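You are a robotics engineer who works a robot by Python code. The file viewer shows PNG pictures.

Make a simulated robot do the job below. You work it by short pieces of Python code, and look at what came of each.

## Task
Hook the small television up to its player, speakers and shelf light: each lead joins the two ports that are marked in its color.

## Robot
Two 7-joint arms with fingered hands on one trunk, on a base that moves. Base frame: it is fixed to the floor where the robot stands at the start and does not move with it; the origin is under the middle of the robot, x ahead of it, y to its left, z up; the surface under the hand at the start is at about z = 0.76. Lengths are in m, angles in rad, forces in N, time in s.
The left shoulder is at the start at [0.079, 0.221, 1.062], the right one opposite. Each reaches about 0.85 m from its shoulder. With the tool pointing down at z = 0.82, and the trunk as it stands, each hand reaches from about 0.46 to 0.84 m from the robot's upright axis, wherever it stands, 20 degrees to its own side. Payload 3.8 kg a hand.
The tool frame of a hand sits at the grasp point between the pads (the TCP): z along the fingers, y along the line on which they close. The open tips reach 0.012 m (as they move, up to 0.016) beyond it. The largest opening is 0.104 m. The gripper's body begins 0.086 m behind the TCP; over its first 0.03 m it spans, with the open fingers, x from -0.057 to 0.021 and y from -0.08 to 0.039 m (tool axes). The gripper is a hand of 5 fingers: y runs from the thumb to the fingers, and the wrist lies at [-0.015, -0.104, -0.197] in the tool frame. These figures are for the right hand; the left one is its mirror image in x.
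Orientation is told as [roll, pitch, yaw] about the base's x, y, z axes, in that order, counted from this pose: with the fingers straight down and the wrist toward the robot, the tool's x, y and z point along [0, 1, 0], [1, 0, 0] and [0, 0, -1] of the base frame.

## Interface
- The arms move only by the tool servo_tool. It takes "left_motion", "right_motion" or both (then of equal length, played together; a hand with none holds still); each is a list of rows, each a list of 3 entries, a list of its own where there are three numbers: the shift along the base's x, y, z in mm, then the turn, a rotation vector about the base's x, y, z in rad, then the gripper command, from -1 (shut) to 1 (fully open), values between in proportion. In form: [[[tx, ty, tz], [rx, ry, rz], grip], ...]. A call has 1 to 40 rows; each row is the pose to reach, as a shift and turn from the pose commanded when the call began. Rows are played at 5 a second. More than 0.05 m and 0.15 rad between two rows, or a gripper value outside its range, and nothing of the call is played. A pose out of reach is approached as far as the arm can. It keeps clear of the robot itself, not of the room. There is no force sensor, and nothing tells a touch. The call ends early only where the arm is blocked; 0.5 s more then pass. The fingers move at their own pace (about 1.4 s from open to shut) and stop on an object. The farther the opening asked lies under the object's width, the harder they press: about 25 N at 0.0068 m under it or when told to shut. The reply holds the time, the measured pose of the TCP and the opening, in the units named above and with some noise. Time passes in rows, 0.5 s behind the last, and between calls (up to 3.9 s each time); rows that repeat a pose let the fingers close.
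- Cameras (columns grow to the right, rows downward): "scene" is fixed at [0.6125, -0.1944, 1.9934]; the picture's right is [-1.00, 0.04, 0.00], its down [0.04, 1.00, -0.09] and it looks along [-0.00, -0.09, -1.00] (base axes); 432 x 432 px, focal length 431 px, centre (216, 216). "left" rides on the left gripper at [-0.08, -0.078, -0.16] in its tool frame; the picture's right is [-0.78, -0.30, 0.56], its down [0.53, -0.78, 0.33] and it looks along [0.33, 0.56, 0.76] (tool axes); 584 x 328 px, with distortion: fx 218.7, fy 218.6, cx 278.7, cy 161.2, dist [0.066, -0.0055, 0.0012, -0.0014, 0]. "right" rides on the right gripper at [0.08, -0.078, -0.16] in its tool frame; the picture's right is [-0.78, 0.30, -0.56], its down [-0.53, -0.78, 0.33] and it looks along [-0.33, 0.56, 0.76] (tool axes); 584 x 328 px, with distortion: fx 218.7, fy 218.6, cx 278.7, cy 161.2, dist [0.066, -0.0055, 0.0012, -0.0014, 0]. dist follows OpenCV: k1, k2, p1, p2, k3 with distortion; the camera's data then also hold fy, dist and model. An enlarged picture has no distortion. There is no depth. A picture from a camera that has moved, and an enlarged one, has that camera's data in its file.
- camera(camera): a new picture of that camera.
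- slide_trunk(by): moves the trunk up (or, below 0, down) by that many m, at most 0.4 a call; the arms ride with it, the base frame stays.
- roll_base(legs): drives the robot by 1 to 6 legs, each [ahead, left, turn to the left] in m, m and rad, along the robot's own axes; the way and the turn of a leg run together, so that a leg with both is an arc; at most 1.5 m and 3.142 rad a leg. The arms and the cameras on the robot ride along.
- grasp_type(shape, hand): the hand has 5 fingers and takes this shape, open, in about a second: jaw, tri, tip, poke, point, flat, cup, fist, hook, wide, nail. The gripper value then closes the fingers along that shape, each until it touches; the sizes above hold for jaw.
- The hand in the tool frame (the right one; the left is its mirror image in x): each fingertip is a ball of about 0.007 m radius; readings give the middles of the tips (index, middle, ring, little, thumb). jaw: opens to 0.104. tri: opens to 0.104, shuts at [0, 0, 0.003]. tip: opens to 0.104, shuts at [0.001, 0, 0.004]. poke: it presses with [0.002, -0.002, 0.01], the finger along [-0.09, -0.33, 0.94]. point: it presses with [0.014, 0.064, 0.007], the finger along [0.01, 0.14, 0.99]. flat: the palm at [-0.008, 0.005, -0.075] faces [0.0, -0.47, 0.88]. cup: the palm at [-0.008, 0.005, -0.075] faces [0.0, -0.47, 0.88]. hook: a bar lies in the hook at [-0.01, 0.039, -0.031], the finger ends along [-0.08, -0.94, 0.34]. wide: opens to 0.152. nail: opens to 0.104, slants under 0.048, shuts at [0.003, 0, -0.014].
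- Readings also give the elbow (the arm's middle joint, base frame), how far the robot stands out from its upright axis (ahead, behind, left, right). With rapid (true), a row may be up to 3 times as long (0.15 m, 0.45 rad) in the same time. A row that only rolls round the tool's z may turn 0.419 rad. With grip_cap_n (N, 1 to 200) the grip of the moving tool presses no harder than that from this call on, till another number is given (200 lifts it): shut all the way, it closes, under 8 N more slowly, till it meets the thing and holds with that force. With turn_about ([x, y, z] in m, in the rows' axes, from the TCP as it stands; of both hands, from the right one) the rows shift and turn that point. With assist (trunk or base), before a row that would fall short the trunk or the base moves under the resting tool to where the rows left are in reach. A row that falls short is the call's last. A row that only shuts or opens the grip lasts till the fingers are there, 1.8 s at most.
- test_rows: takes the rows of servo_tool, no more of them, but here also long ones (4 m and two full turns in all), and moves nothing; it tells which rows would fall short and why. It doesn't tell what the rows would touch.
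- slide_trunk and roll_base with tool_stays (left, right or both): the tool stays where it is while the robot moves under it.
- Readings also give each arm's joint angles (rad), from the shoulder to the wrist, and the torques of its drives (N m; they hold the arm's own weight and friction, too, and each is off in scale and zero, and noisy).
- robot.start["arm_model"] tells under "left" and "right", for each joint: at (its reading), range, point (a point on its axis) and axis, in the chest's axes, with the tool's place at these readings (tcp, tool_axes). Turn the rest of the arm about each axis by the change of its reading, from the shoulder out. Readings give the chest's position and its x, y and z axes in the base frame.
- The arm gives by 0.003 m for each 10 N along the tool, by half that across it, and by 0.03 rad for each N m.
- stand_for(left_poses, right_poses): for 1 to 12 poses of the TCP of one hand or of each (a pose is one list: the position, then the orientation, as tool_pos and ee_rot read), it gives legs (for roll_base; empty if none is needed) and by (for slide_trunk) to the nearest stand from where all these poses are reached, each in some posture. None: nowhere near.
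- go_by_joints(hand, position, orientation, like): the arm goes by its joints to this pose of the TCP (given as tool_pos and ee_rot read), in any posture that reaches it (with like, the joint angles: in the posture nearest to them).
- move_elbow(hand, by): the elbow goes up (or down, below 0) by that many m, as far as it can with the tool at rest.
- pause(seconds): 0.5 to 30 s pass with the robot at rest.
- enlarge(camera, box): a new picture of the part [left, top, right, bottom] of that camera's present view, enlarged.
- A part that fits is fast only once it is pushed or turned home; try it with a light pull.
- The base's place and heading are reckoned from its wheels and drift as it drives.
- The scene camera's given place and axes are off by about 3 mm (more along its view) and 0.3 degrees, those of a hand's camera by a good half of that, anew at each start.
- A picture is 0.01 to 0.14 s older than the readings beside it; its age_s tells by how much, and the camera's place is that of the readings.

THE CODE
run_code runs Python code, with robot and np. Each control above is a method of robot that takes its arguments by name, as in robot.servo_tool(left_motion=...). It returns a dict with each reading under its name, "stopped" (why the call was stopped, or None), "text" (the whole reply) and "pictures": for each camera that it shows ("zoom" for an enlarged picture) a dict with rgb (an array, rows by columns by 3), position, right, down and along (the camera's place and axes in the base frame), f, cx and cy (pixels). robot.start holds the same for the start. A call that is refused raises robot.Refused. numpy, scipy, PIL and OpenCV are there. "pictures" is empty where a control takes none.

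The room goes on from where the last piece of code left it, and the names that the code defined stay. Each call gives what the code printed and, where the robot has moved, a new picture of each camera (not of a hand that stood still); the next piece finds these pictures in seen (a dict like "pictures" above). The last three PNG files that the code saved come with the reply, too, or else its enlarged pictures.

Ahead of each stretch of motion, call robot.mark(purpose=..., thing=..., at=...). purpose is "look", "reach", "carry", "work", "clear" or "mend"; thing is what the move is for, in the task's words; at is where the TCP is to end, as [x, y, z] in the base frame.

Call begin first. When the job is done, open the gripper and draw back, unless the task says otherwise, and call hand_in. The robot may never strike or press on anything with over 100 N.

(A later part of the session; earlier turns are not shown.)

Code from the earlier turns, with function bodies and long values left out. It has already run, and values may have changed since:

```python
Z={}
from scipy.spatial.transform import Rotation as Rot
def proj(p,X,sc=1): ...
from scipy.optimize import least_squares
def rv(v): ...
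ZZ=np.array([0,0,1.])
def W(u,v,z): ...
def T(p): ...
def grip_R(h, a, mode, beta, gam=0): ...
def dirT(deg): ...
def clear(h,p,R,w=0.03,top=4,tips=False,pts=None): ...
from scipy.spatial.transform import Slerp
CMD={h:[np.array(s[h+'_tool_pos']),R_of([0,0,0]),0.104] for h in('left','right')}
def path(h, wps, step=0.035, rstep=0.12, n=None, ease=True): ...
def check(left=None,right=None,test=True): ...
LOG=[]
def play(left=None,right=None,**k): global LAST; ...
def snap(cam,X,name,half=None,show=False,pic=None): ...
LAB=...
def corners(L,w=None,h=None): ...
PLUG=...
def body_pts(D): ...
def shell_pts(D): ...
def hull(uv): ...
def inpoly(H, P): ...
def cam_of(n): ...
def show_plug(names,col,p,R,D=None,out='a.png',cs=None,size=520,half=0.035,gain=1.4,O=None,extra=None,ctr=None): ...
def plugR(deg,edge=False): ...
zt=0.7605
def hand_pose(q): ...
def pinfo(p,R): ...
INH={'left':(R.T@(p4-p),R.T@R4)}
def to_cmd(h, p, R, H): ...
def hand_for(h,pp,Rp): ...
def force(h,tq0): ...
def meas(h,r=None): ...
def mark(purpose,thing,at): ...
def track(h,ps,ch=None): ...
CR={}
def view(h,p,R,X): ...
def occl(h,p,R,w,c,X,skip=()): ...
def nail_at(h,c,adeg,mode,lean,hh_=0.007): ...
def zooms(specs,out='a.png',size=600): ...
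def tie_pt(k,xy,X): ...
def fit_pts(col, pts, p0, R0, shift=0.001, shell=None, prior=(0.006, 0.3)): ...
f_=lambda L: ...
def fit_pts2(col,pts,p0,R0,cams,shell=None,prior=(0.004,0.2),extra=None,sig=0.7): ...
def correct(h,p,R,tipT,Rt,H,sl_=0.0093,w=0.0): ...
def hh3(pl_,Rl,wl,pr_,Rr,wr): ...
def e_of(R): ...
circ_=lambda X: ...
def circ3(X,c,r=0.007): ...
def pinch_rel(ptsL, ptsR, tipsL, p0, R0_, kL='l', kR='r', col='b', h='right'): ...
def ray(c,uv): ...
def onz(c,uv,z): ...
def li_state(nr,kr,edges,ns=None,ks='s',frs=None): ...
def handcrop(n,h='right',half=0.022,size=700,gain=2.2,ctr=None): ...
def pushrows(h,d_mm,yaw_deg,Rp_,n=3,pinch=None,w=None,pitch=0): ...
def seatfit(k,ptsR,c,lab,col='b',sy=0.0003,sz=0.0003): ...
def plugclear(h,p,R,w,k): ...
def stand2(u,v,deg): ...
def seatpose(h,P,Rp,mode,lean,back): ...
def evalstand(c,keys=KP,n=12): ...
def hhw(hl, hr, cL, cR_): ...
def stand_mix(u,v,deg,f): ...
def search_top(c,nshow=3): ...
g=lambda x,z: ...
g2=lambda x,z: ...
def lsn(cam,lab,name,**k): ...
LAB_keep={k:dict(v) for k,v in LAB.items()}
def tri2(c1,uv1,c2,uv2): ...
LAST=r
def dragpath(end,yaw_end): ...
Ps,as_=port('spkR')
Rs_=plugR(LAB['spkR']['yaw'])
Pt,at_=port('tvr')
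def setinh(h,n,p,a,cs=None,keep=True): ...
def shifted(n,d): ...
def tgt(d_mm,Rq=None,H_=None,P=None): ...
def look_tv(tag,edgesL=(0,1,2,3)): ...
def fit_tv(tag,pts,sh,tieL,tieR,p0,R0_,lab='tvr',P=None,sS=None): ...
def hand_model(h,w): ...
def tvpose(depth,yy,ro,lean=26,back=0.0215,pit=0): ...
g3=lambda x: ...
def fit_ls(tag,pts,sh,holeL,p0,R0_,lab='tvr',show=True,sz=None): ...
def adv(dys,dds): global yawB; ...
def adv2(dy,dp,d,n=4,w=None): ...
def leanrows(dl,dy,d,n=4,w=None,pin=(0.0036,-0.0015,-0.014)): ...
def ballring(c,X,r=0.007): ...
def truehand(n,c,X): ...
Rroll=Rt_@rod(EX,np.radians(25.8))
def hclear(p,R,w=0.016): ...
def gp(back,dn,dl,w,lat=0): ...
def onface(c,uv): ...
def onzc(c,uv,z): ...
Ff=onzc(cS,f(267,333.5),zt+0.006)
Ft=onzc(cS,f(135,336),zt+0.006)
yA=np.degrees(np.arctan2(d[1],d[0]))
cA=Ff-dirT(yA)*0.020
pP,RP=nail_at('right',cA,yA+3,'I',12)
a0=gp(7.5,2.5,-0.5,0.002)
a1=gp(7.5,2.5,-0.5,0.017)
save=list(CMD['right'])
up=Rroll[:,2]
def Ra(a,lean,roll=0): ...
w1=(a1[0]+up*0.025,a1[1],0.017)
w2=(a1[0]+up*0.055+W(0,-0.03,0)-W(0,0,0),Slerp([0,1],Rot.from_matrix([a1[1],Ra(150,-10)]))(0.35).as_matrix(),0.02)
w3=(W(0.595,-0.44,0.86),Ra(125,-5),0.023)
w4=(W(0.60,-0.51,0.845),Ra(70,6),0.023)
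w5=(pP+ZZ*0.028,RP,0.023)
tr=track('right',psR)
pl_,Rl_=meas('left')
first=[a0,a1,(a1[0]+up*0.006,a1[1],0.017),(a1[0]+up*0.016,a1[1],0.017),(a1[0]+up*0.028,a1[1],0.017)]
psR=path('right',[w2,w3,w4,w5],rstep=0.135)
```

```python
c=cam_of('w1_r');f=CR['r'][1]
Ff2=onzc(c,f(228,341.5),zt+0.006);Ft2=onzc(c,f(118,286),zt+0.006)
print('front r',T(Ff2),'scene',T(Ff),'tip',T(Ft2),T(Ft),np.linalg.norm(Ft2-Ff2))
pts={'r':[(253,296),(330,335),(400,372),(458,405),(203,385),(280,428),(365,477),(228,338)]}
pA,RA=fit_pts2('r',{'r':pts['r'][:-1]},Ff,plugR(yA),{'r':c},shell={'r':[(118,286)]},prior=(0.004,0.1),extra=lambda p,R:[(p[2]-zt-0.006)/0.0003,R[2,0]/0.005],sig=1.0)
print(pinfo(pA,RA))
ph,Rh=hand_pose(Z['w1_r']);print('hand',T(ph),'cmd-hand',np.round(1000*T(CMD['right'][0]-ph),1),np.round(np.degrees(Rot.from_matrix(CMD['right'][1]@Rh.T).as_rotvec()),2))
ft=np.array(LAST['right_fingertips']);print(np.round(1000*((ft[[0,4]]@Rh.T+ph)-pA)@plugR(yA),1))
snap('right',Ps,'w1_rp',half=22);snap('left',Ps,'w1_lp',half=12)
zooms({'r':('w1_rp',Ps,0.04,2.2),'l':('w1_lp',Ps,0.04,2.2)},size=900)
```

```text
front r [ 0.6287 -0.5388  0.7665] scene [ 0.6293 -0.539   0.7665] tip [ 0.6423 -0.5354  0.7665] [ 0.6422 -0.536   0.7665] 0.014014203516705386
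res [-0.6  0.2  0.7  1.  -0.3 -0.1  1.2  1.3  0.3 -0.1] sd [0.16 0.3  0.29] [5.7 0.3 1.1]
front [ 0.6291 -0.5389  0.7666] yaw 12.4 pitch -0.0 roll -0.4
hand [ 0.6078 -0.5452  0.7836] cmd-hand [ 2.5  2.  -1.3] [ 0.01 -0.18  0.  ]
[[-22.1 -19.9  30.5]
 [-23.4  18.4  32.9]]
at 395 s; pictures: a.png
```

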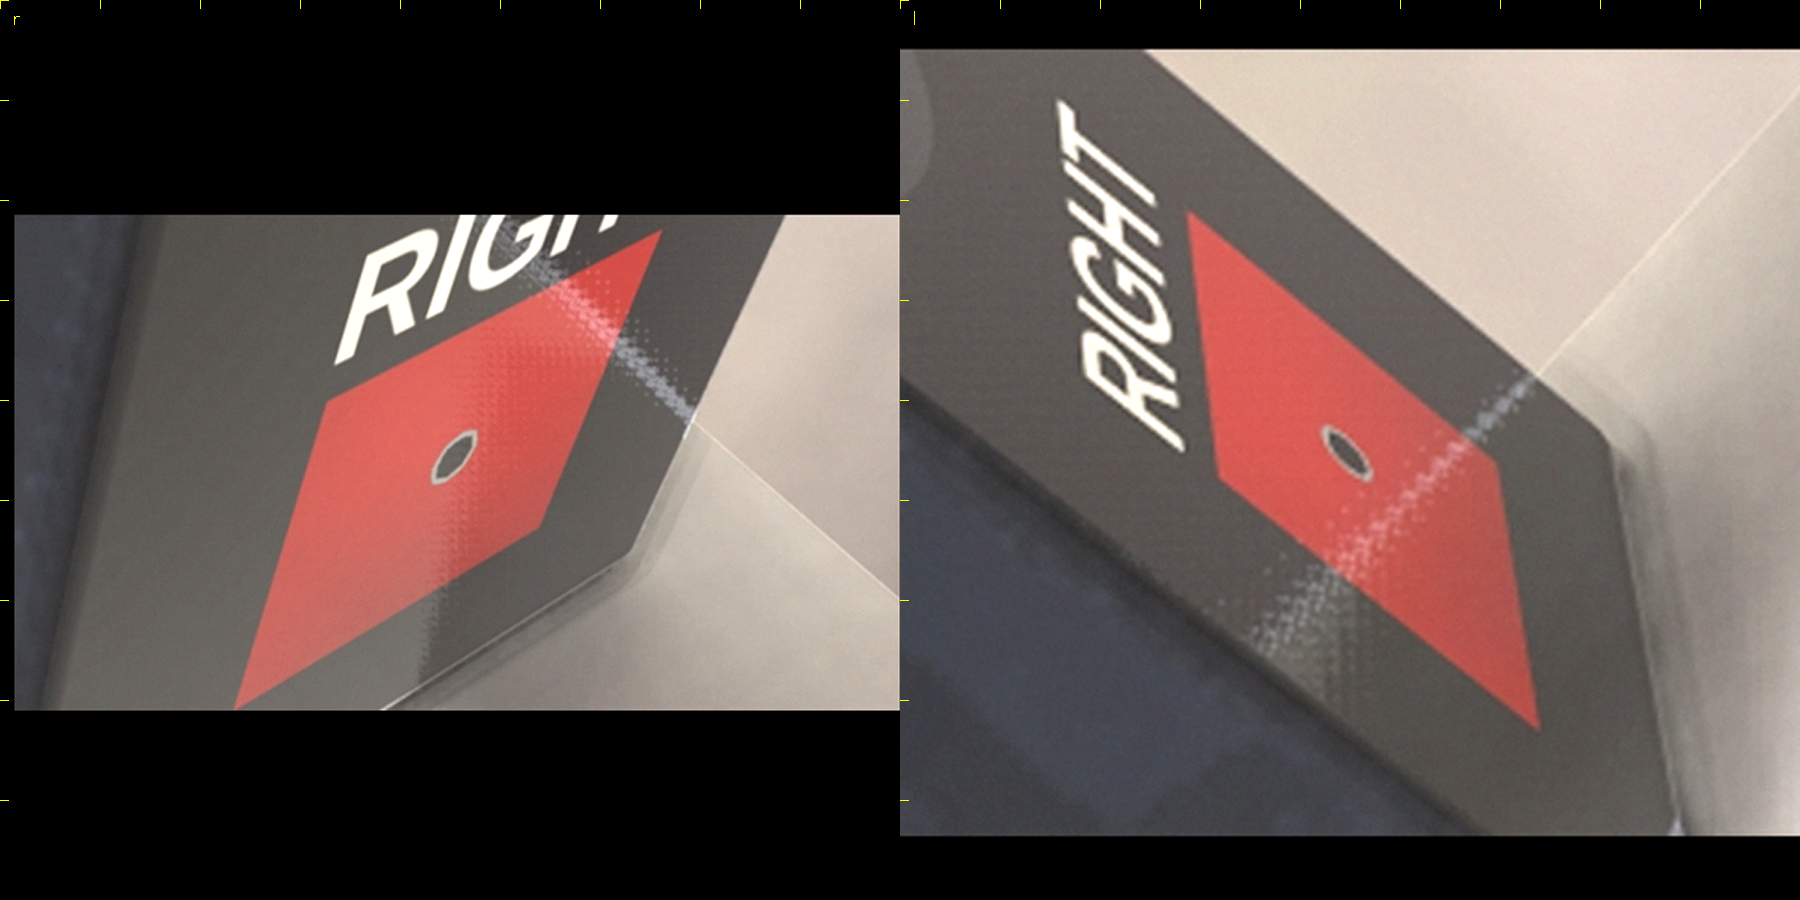

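```python
cr_=cam_of('w1_rp');cl_=cam_of('w1_lp');fr=CR['r'][1];fl=CR['l'][1]
def tri(c1,u1,c2,u2):
    d1=ray(c1,u1);d2=ray(c2,u2);d1=d1/np.linalg.norm(d1);d2=d2/np.linalg.norm(d2)
    t=np.linalg.lstsq(np.array([d1,-d2]).T,c2['position']-c1['position'],rcond=None)[0];a=c1['position']+t[0]*d1;b=c2['position']+t[1]*d2;return (a+b)/2,np.linalg.norm(a-b)
RPX=[(454,457),(327,402),(662,230),(540,527),(234,711)];LPX=[(446,453),(317,477),(287,210),(597,464),(640,732)]
UVr=np.array([fr(*x) for x in RPX]);UVl=np.array([fl(*x) for x in LPX])
for a,b in zip(UVr,UVl):
    X,e=tri(cr_,a,cl_,b);print(np.round(1000*Rs_.T@(X-Ps),1),round(e*1000,2))
print(np.round(1000*(corners(LAB['spkR'])-Ps)@Rs_,1))
tq2=np.array(LAST['right_joint torques'])
p,R,w=CMD['right'];fw=dirT(yA)*0.0025
ps=[(p+fw*0.5-ZZ*0.008,R,w),(p+fw-ZZ*0.018,R,w),(p+fw-ZZ*0.025,R,w),(p+fw-ZZ*0.029,R,w),(p+fw-ZZ*0.030,R,w)]
mark('reach','free plug of the red lead',ps[-1][0])
_=play(right=ps,grip_cap_n=5)
print(force('right',tq2),LAST['right_fingertips'][0],LAST['right_fingertips'][4])
snap('right',cA,'w2_r',half=45)
zooms({'r':('w2_r',cA+ZZ*0.003,0.04,1.8)},size=900)
```

```text
[-0.3  0.5  0.2] 1.12
[ 0.  22.4 16.1] 1.13
[  0.2 -22.   15.8] 1.22
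[  0.1 -22.1 -20.4] 1.26
[ -0.1  22.3 -20.2] 1.08
[[  0.2  22.1  16.2]
 [  0.2 -22.1  16.2]
 [  0.2 -22.1 -20.2]
 [  0.2  22.1 -20.2]]
right T [ 0.6105 -0.5427  0.754 ] err mm [-2.3 -0.1  1.7] rot [0.001 0.006 0.001] w 0.0225 q [ 1.63  0.32 -1.72  1.74  0.8  -1.77  2.48] elb [ 0.37 -0.74  1.01]
(array([-2.7, -1. ,  1.8]), array([ 0.19,  0.79, -0.15,  0.75,  0.12, -0.05,  0.04])) [0.0019, 0.0184, -0.0134] [0.0031, -0.0199, -0.0156]
at 396 s; pictures: scene, right, a.png
```

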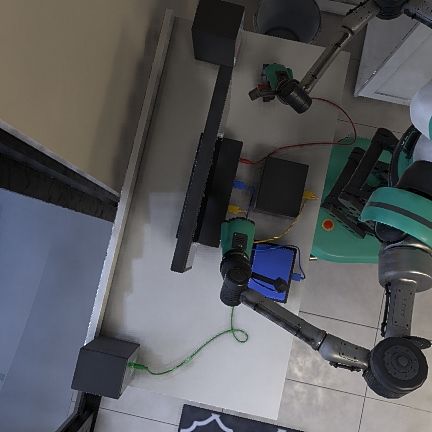

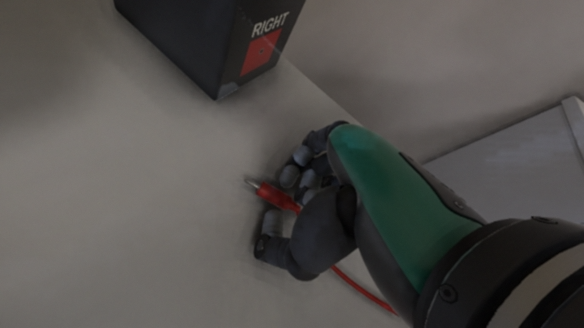

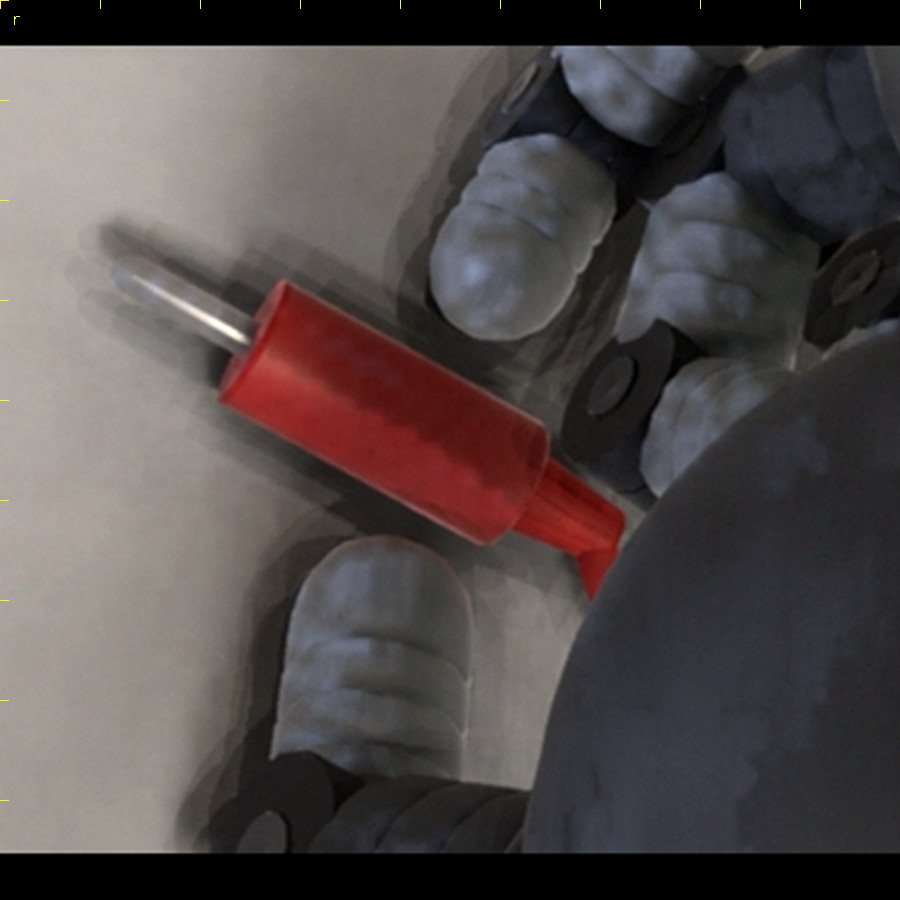

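```python
snap('right',Ps,'w2_rp',half=30)
zooms({'p':('w2_rp',Ps,0.04,2.2)},size=900)
ph,Rh=hand_pose(Z['w2_r']);ft=np.array(LAST['right_fingertips']);print(T(ph),np.round(1000*((ft[[0,4]]@Rh.T+ph)-pA)@plugR(yA),1))
c=cam_of('w2_r');f=CR['r'][1];print(T(onzc(c,f(252,339),zt+0.006)),T(pA))
for i in (70,71,72,52,53,54):
    L=LOG[i];print(i,L['left_tool_pos'],L['left_width'],L['left_fingertips'][0],L['left_fingertips'][4],np.round(L['left_ee_rot'],2))
for i,L in enumerate(LOG):
    if i>125 and L['right_tool_pos'][2]<0.765:print(i,L['right_tool_pos'],L['right_width'],L['right_shape'],L['right_fingertips'][0],L['right_fingertips'][4],np.round(L['right_ee_rot'],2))
```

```text
[ 0.6113 -0.5448  0.7551] [[-18.6 -20.3   2.1]
 [-19.9  17.9   4.4]]
[ 0.6295 -0.5406  0.7665] [ 0.6291 -0.5389  0.7666]
70 [0.6446, -0.0852, 0.7606] 0.0212 [-0.0017, 0.0185, -0.0127] [-0.0025, -0.0193, -0.0149] [ 0.15  0.   -0.96]
71 [0.6412, -0.0859, 0.7609] 0.0079 [-0.0043, 0.0095, -0.0139] [-0.003, -0.0132, -0.0158] [ 0.15  0.   -0.96]
72 [0.6424, -0.0862, 0.7979] 0.0073 [-0.0047, 0.0101, -0.014] [-0.003, -0.0132, -0.0158] [ 0.15  0.   -0.96]
52 [0.7898, -0.0389, 0.7529] 0.0229 [-0.0033, 0.0176, -0.014] [-0.0021, -0.0191, -0.0164] [-0.24 -0.    0.84]
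53 [0.7898, -0.0391, 0.7533] 0.0139 [-0.0039, 0.012, -0.0138] [-0.003, -0.0136, -0.0159] [-0.25  0.    0.84]
54 [0.7906, -0.0377, 0.7743] 0.0085 [-0.003, 0.0102, -0.0134] [-0.0025, -0.013, -0.0151] [-0.24 -0.    0.84]
145 [0.6383, -0.667, 0.7619] 0.0265 nail [0.0021, 0.0201, -0.0144] [0.0013, -0.0219, -0.0143] [-0.52  0.    0.84]
146 [0.6401, -0.6657, 0.7577] 0.0226 nail [0.0031, 0.0187, -0.0145] [0.0016, -0.0191, -0.0153] [-0.52 -0.    0.84]
147 [0.64, -0.6647, 0.7577] 0.0103 nail [0.0044, 0.0111, -0.0137] [0.0033, -0.0125, -0.0161] [-0.52  0.    0.84]
160 [0.4332, -0.5676, 0.7592] 0.0238 nail [0.0026, 0.0185, -0.0135] [0.0028, -0.0199, -0.0146] [-0.49 -0.    1.1 ]
161 [0.4361, -0.5651, 0.757] 0.0099 nail [0.0038, 0.0107, -0.0144] [0.0036, -0.0132, -0.016] [-0.49 -0.    1.09]
174 [0.4607, -0.6778, 0.754] 0.0225 nail [0.0019, 0.0184, -0.0134] [0.0031, -0.0199, -0.0156] [ 0.2   0.   -1.54]
at 396 s; pictures: a.png
```

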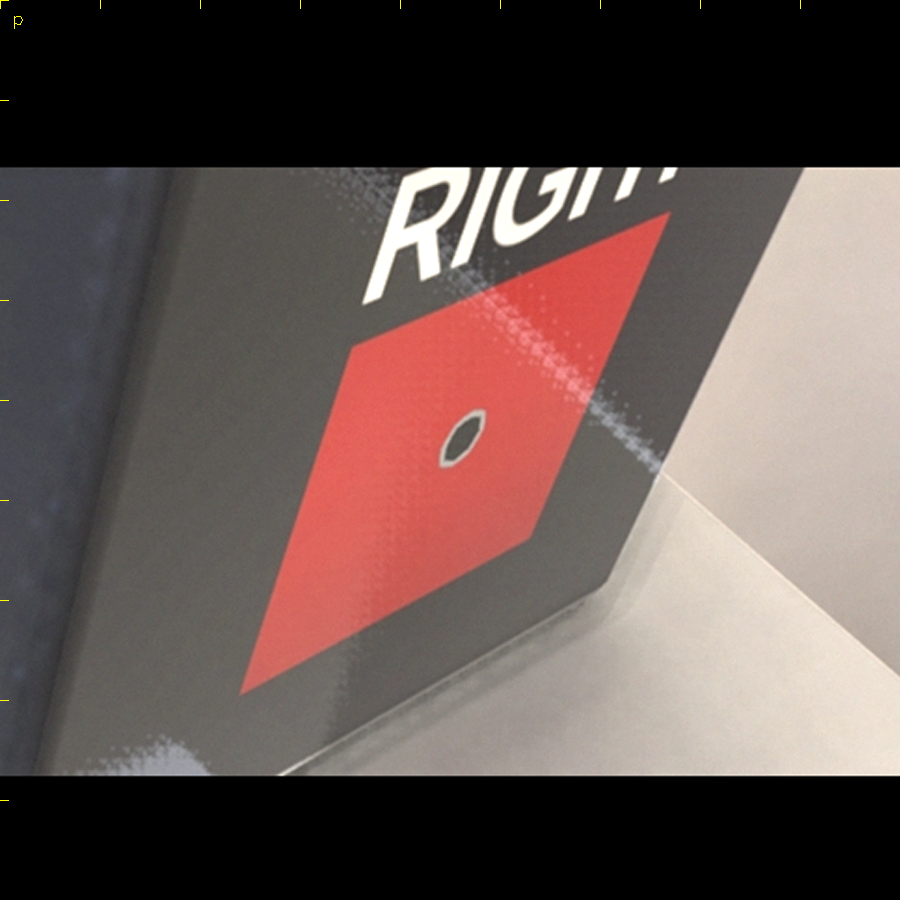

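```python
p,R,w=CMD['right'];p1=p-ZZ*0.0013
ps=[(p1,R,w),(p1,R,0.0)]
mark('reach','free plug of the red lead',p1)
_=play(right=ps,grip_cap_n=5)
print(force('right',tq2),LAST['right_fingertips'][0],LAST['right_fingertips'][4])
if 0.004<LAST['right_width']<0.015:
    ps=[(p1+ZZ*0.008*k,R,0.0) for k in (1,2,3)]
    mark('carry','red plug to the right speaker',ps[-1][0])
    _=play(right=ps)
    print(LAST['right_fingertips'][0],LAST['right_fingertips'][4])
XA=cA+ZZ*0.024
snap('right',XA,'w3_r',half=45);snap('left',XA,'w3_l',half=14)
zooms({'r':('w3_r',XA,0.04,1.8),'l':('w3_l',XA,0.04,2.0)},size=900)
```

```text
right T [ 0.6119 -0.544   0.7532] err mm [-0.9 -1.4  2.2] rot [0.001 0.004 0.001] w 0.009 q [ 1.63  0.32 -1.72  1.74  0.8  -1.77  2.48] elb [ 0.37 -0.73  1.01]
(array([-2.6, -0.5,  0.1]), array([-0.43,  0.49, -0.83,  0.8 ,  0.44,  0.2 ,  0.01])) [0.0035, 0.0099, -0.0128] [0.0031, -0.0139, -0.015]
right T [ 0.6119 -0.5435  0.7746] err mm [-0.8 -0.9 -0.4] rot [0.001 0.004 0.003] w 0.0081 q [ 1.67  0.33 -1.7   1.76  0.84 -1.8   2.47] elb [ 0.37 -0.74  1.02]
[0.0029, 0.0093, -0.0149] [0.0036, -0.0128, -0.0147]
at 398 s; pictures: scene, right, a.png
```

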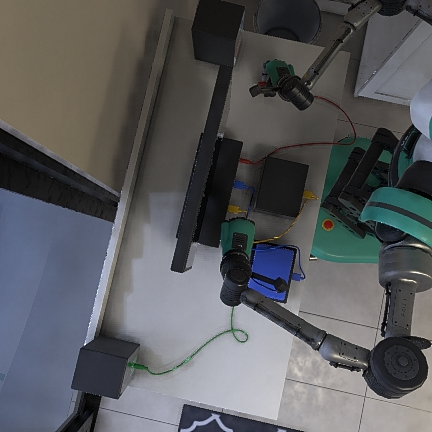

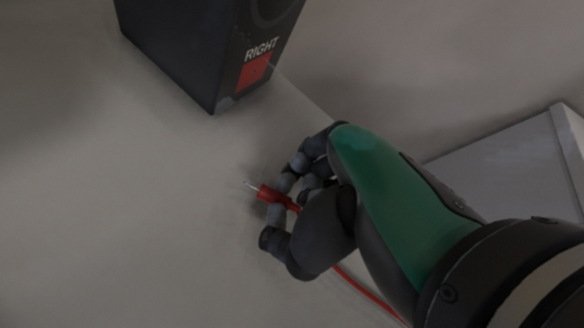

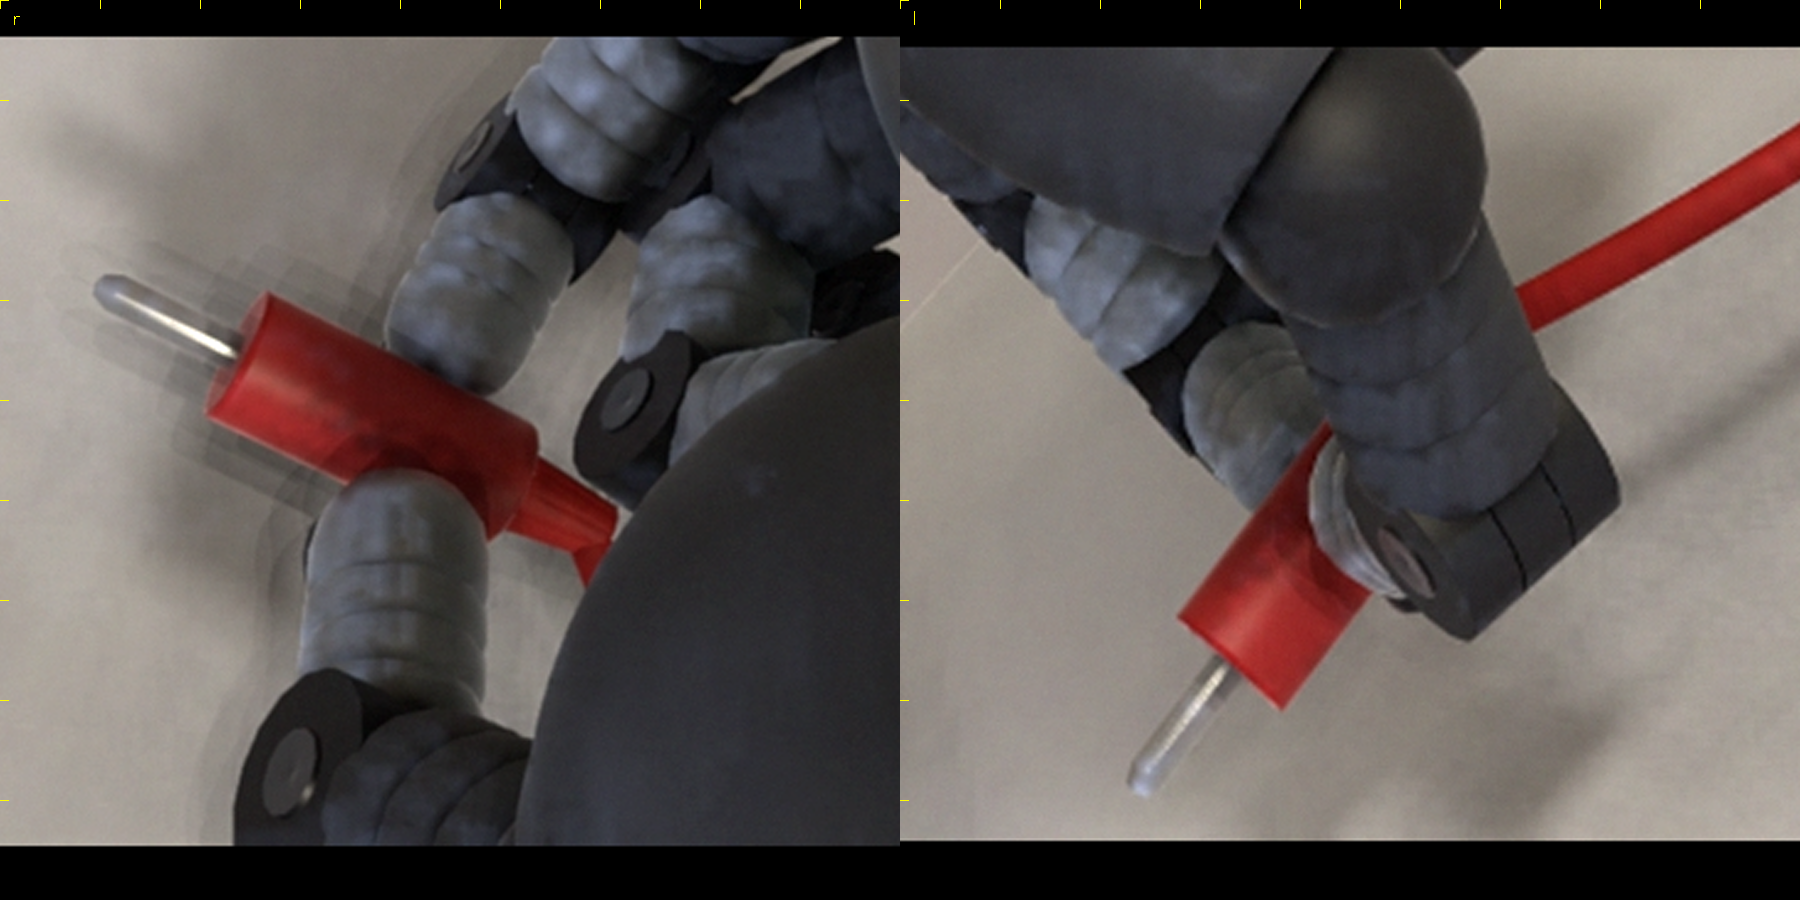

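```python
pts={'r':[(268,293),(330,323),(385,349),(500,399),(530,417),(206,412),(270,447),(335,482),(495,537)],'l':[(279,616),(315,565),(345,520),(382,710),(420,660),(465,598)]}
sh={'r':[(95,287),(170,298),(160,327)],'l':[(238,793),(268,715),(298,735)]}
pA1,RA1=fit_pts('r',pts,pA+ZZ*0.022,RA,shift=0.001,shell=sh)
print(pinfo(pA1,RA1))
cs=fit_pts.cs;ph,Rh=truehand('w3_r',cs['w3_r'],pA1)
def sethand(p,a,ph,Rh,ft=None):
    y=np.cross(ZZ,a);y/=np.linalg.norm(y);Rn=np.array([a,y,np.cross(a,y)]).T;INH['right']=(Rh.T@(p-ph),Rh.T@Rn);ft=np.array(LAST['right_fingertips'])
    print('index',np.round(1000*Rn.T@(ph+Rh@ft[0]-p),1),'thumb',np.round(1000*Rn.T@(ph+Rh@ft[4]-p),1),'lean %.1f skew %.1f'%(np.degrees(np.arcsin(Rh[:,2]@a)),np.degrees(np.arcsin(Rh[:,1]@a))),'cmd-hand',np.round(1000*T(CMD['right'][0]-ph),1));return Rn
sethand(pA1,RA1[:,0],ph,Rh)
show_plug(['w3_r','w3_l'],'r',pA1,RA1,out='b.png',size=700,gain=2,half=0.03,cs=cs)
camL=cam_of('w3_l')['position']
for so in (0.025,0.016,0.007,0.0):
    p,R=hand_for('right',Ps-as_*so,Rs_);print(so,T(p),hclear(p,R,0.01),'occl hole',occl('right',p,R,0.01,camL,Ps),'front',occl('right',p,R,0.01,camL,Ps-as_*so),view('right',p,R,Ps))
```

```text
res [-1.3 -1.2 -0.6  3.   1.4  0.6  1.5  3.5 -0.6 -0.5  0.1  1.4  0.5  1.   0.7 -0.1 -1.1 -4.8 -0.  -0.8 -1.9] shifts [ 0.59 -1.08  0.9   0.65] sd [0.69 0.76 0.71] [11.5  0.8  0.4]
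front [ 0.6299 -0.5364  0.7892] yaw 15.3 pitch -0.8 roll -18.5
index [-19.3 -11.9   1. ] thumb [-18.8  10.2   0.9] lean 12.6 skew 0.5 cmd-hand [ 0.7  1.3 -0.3]
0.025 [ 0.6634 -0.6281  0.7848] {} occl hole (np.float64(23.0), 'thumb') front (np.float64(1.1), 'thumb') (array([231., 175.]), np.float64(0.177), array([ 0.711, -0.552,  0.958]))
0.016 [ 0.6724 -0.6287  0.7848] {} occl hole (np.float64(14.6), 'thumb') front (np.float64(0.6), 'thumb') (array([241., 180.]), np.float64(0.177), array([ 0.72 , -0.553,  0.958]))
0.007 [ 0.6813 -0.6292  0.7848] {} occl hole (np.float64(6.3), 'thumb') front (np.float64(0.1), 'thumb') (array([251., 185.]), np.float64(0.177), array([ 0.728, -0.553,  0.958]))
0.0 [ 0.6883 -0.6297  0.7848] {'Rspk/thumb': 12} occl hole (np.float64(-0.3), 'thumb') front (np.float64(-0.3), 'thumb') (array([259., 189.]), np.float64(0.178), array([ 0.735, -0.554,  0.958]))
at 398 s; pictures: b.png
```

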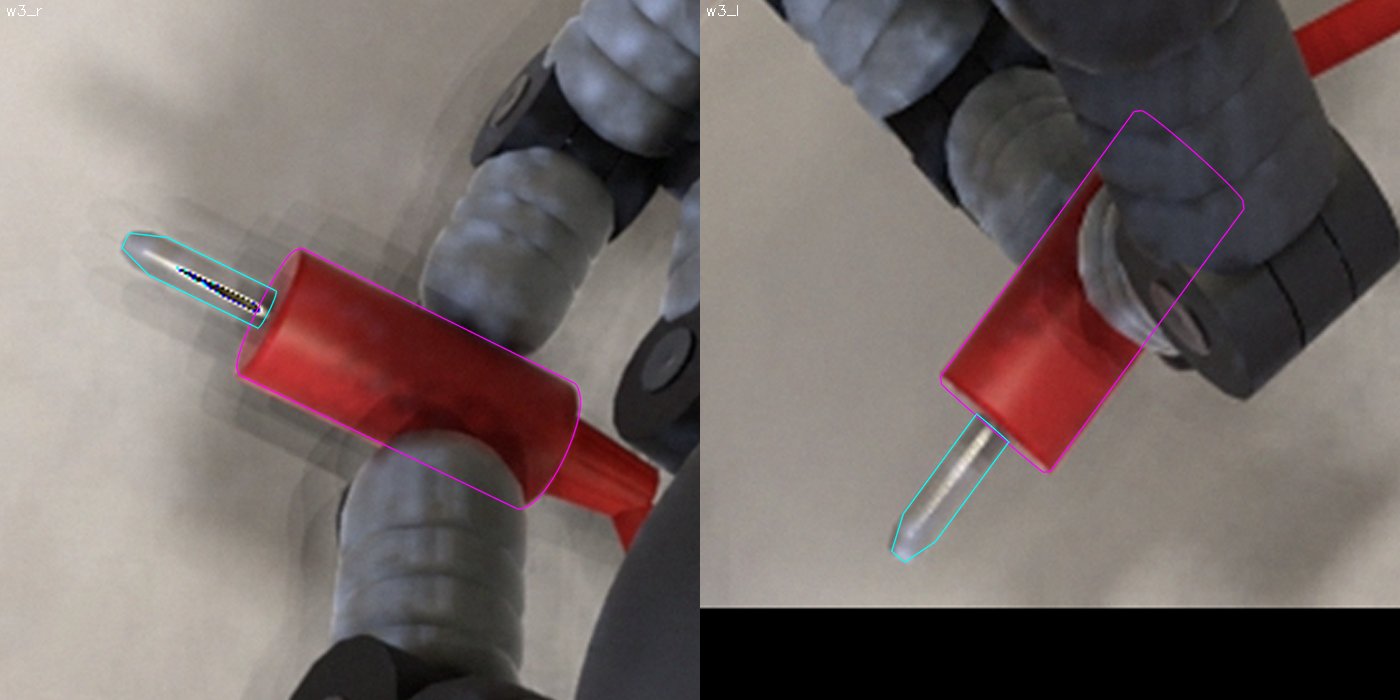

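```python
Hc={'right':(ph,Rh)}
def cmd_for(front,Rp=None):
    p,R=hand_for('right',front,Rs_ if Rp is None else Rp);pc,Rc=to_cmd('right',p,R,Hc);return (pc,Rc,0.0)
wa=cmd_for(Ps-as_*0.036+Rs_[:,1]*0.012+ZZ*0.001,plugR(LAB['spkR']['yaw']+2));wb=cmd_for(Ps-as_*0.0193)
psR=path('right',[wa,wb],step=0.016,rstep=0.06);print(len(psR))
tr=track('right',psR);print([x[2] for x in tr]);print(f_(clear('right',*hand_for('right',Ps,Rs_),0.012,5)))
check(right=psR)
mark('carry','red plug to the right speaker',wb[0])
_=play(right=psR,grip_cap_n=22)
print(LAST['right_fingertips'][0],LAST['right_fingertips'][4])
def look_sp(tag,X=None):
    X=Ps-as_*0.012 if X is None else X
    snap('right',X,tag+'_r',half=45);snap('left',X,tag+'_l',half=14);snap('scene',X,tag+'_s',half=14)
    zooms({'r':(tag+'_r',X,0.035,2.0),'l':(tag+'_l',X,0.035,2.2),'s':(tag+'_s',X,0.035,1.8)},size=650);print(LAST['right_fingertips'][0],LAST['right_fingertips'][4])
look_sp('x0')
```

```text
8
right track: unreachable [] min margin 0.16 max jump 0.08 min clear (24, 'table', 'thumb') end elbow [ 0.36 -0.73  1.  ] q [ 1.6   0.31 -1.54  1.41  0.78 -1.85  2.42]
[(24, 'table', 'thumb'), (26, 'table', 'thumb'), (28, 'table', 'thumb'), (30, 'table', 'thumb'), (31, 'table', 'thumb'), (32, 'table', 'thumb'), (31, 'table', 'thumb'), (30, 'Rspk', 'thumb')]
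12:Rspk/thumb 31:table/thumb 53:screen/wrist 169:tvbase/wrist 199:player/wrist
right 8 rows; min clear ((24, 'table', 'thumb'), 0)
every row is in reach
right fingertips at the last pose, as now bent (base frame): [[0.493, -0.785, 0.799], [0.478, -0.767, 0.836], [0.462, -0.758, 0.84], [0.451, -0.754, 0.842], [0.5, -0.763, 0.8]]
right T [ 0.669  -0.6285  0.7868] err mm [-0.7 -1.3  2.3] rot [ 0.004  0.001 -0.003] w 0.0066 q [ 1.67  0.31 -1.64  1.41  0.88 -1.8   2.47] elb [ 0.37 -0.73  1.02]
[0.0048, 0.0092, -0.0139] [0.0029, -0.0131, -0.0158]
[0.0048, 0.0092, -0.0139] [0.0029, -0.0131, -0.0158]
at 400 s; pictures: scene, right, a.png
```

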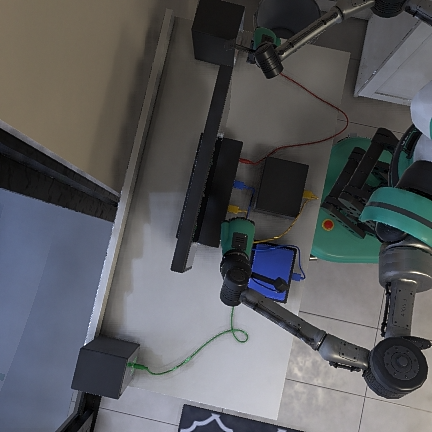

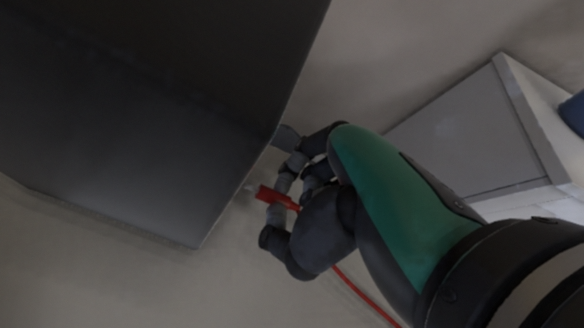

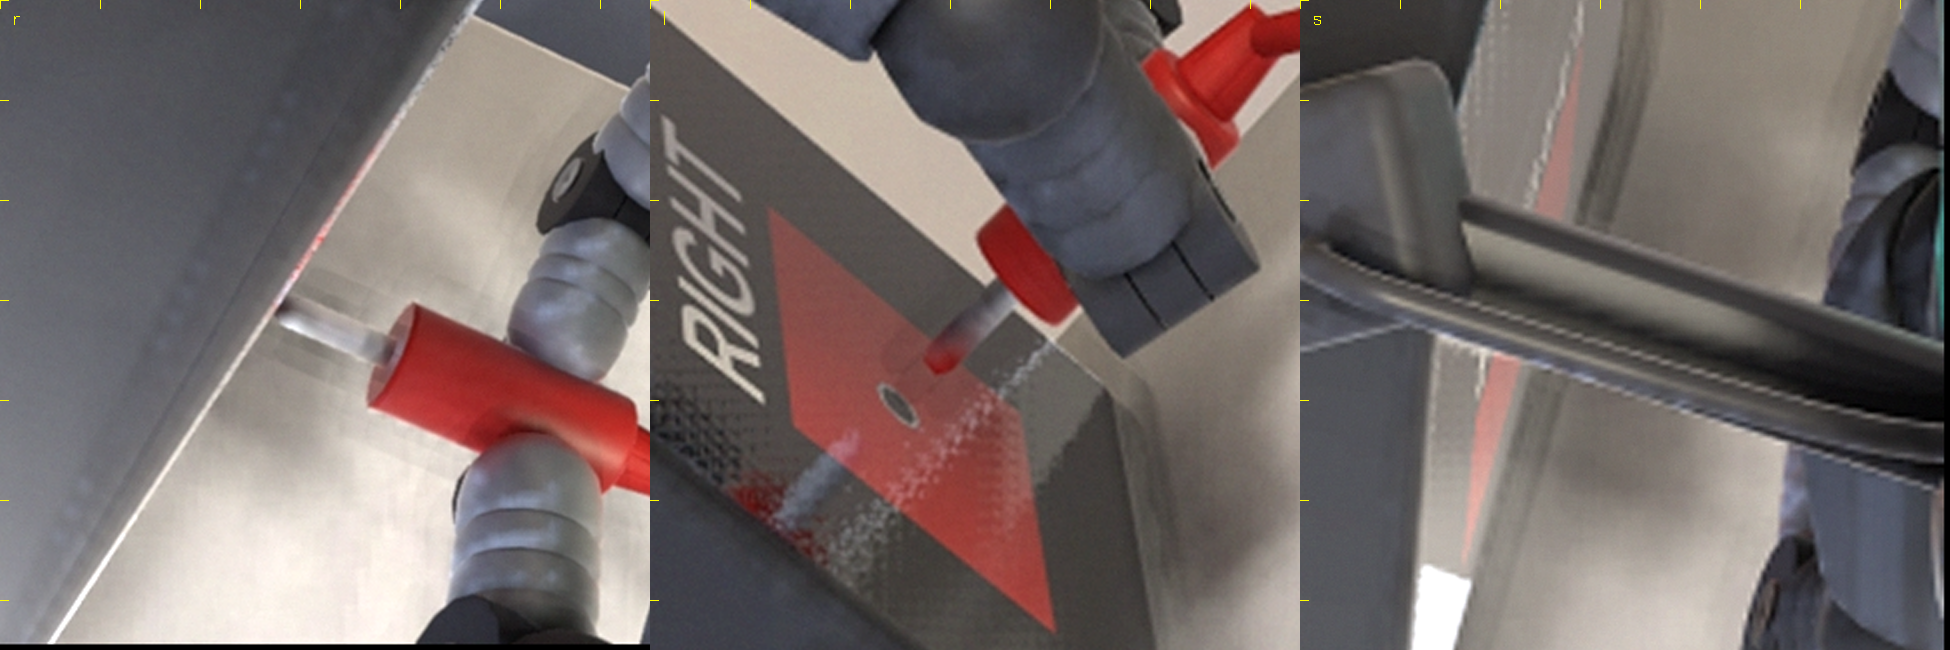

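```python
X=Ps-as_*0.012
acc=[]
for i in range(4):
    snap('left',X,'x0_l%d'%i,half=14)
zooms({'l':('x0_l0',Ps-as_*0.008,0.03,2.4),'r':('x0_r',Ps-as_*0.022,0.025,2.0)},size=950)
c=cam_of('x0_l0');u0=proj(c,Ps)[0];A=np.array(CR['l'][1](0,0));B=np.array(CR['l'][1](100,0));k=100/(B-A)[0]
for nm,d in (('fwd',Rs_[:,0]),('lat',Rs_[:,1]),('up',Rs_[:,2])):
    a=proj(c,Ps+d*0.001)[0];print(nm,np.round((a-u0)*k,1))
Xc=W(0.709,-0.581,zt)
snap('right',Xc,'x0_rc',half=60)
zooms({'c':('x0_rc',Xc,0.05,2.5)},size=900,out='b.png')
```

```text
fwd [-10.3  10.8]
lat [1.2 8.6]
up [-12.2  -9.9]
at 400 s; pictures: a.png, b.png
```

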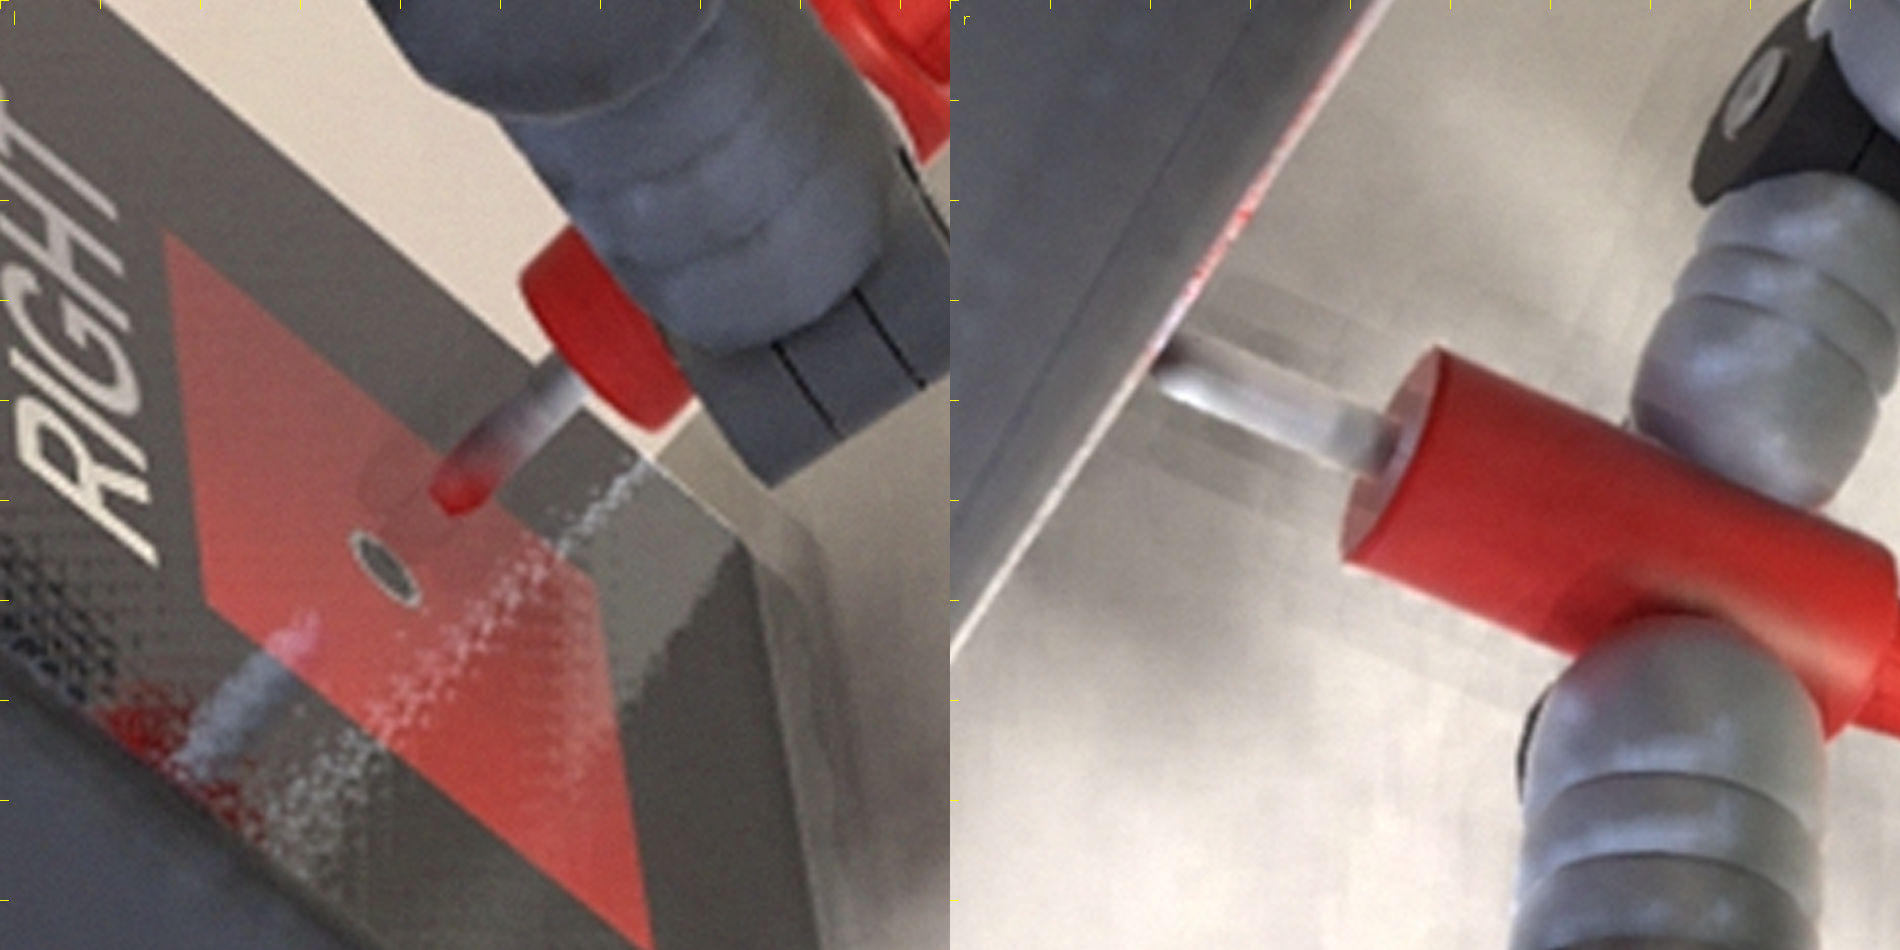

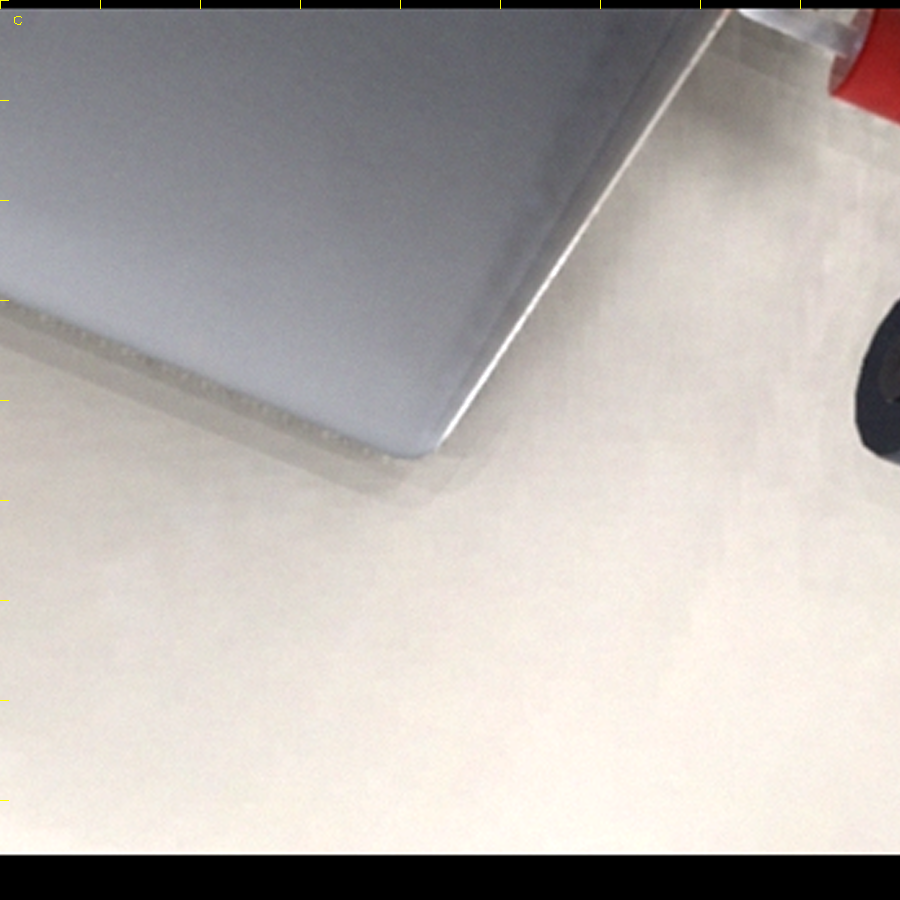

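```python
cl=tie_pt('l',(385,568),Ps)
pts={'l':[(521,280),(545,250),(568,226),(655,432),(690,402),(560,360),(600,405),(935,160)],'r':[(490,346),(570,380),(660,421),(880,518),(935,545),(393,559),(480,596),(610,655),(876,740),(400,500)]}
sh={'l':[(440,505),(500,407),(530,382),(520,472),(565,422)],'r':[(300,358),(400,400),(280,422),(380,462),(205,372)]}
out=[]
for i in range(1):
    cr=cam_of('x0_r')
    ks=['l','r'];D=PLUG['r'];UV={k:np.array([CR[k][1](*x) for x in pts[k]]) for k in ks};US={k:np.array([CR[k][1](*x) for x in sh[k]]) for k in ks};UM=np.array(CR['l'][1](318,622))
    def un(x):
        c=dict(cr);c['position']=cr['position']+x[6:9]*0.0012;return Ps-as_*0.019+x[:3]*0.005,Rs_@rv(x[3:6]*0.2),{'l':cl,'r':c}
    def res(x):
        p,R,cs=un(x);r=[inpoly(hull(proj(cs[k],body_pts(D)@R.T+p)),UV[k])/1.0 for k in ks]+[inpoly(hull(proj(cs[k],shell_pts(D)@R.T+p)),US[k])/1.5 for k in ks]
        tip=p+R[:,0]*0.0133;m=tip-2*as_*((tip-Ps)@as_-0.0002)
        return np.r_[np.concatenate(r),(proj(cl,m)[0]-UM)/2.0,x]
    o=least_squares(res,np.zeros(9),jac=lambda x:np.array([(res(x+1e-4*e)-res(x-1e-4*e))/2e-4 for e in np.eye(9)]).T)
    pA2,RA2,cs=un(o.x);d=Rs_.T@RA2[:,0];print(np.round(o.fun,1),np.round(np.sqrt(np.diag(np.linalg.inv(o.jac.T@o.jac)))[:3]*5,2))
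    print('tip-port',np.round(1000*Rs_.T@(pA2+RA2[:,0]*0.0133-Ps),2),'front',np.round(1000*Rs_.T@(pA2-Ps),2),'yaw %.1f pitch %.1f'%(np.degrees(np.arctan2(d[1],d[0])),np.degrees(np.arcsin(d[2]))))
ph,Rh=hand_pose(Z['x0_r']);ph=ph+o.x[6:9]*0.0012
RA2=sethand(pA2,RA2[:,0],ph,Rh);Hc={'right':(ph,Rh)}
show_plug(['x0_r','x0_l0'],'r',pA2,RA2,out='b.png',size=700,gain=2,half=0.03,cs={'x0_r':cs['r'],'x0_l0':cl})
```

```text
l tie px [-1.7  1.6]
[-0.   0.6  0.8 -0.3  0.3 -0.1  0.3  0.7  0.7  1.   0.6  0.5  0.1  0.8  0.3  1.3  0.1 -0.6 -0.6 -0.5 -1.1  0.5 -0.1 -0.4 -0.2  0.2 -0.2  0.3  0.2  1.3 -0.
 -0.1 -0.1 -0.  -0.3  0.4  0.4 -0.8 -1. ] [0.15 0.63 0.27]
tip-port [-5.64  0.25  0.3 ] front [-18.89  -0.69  -0.4 ] yaw 4.1 pitch 3.0
index [-18.3 -11.2   2.1] thumb [-19.   11.2   3.6] lean 9.6 skew -3.9 cmd-hand [ 0.6  2.8 -0.6]
at 400 s; pictures: b.png
```

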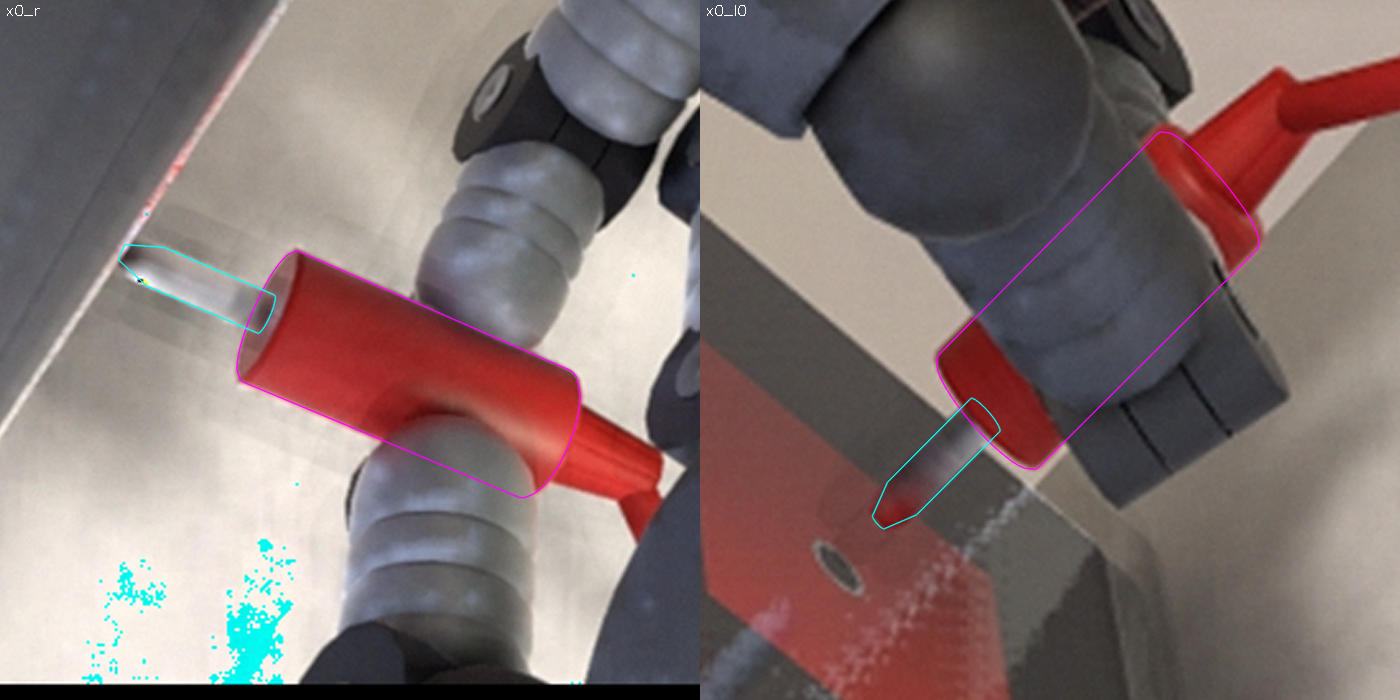

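```python
q=correct('right',pA2,RA2,Ps-as_*0.0015,Rs_,Hc,sl_=0.0133)
psR=path('right',[q],n=4);_=track('right',psR)
mark('work','red lead into the right speaker',q[0])
_=play(right=psR)
def look_sp2(tag):
    X=Ps-as_*0.010
    snap('right',X,tag+'_r',half=45);snap('left',X,tag+'_l',half=14)
    zooms({'l':(tag+'_l',Ps-as_*0.008,0.03,2.4),'r':(tag+'_r',Ps-as_*0.018,0.025,2.0)},size=950);print(LAST['right_fingertips'][0],LAST['right_fingertips'][4])
look_sp2('x1')
```

```text
right track: unreachable [] min margin 0.15 max jump 0.03 min clear (22, 'Rspk', 'thumb') end elbow [ 0.38 -0.71  1.02] q [ 1.66  0.24 -1.62  1.29  0.91 -1.85  2.45]
right T [ 0.6718 -0.6272  0.7871] err mm [-1.3 -2.   1.2] rot [-0.003 -0.005  0.004] w 0.0066 q [ 1.67  0.24 -1.62  1.3   0.91 -1.85  2.45] elb [ 0.38 -0.71  1.02]
[0.0048, 0.0092, -0.0139] [0.0029, -0.0131, -0.0158]
at 402 s; pictures: scene, right, a.png
```

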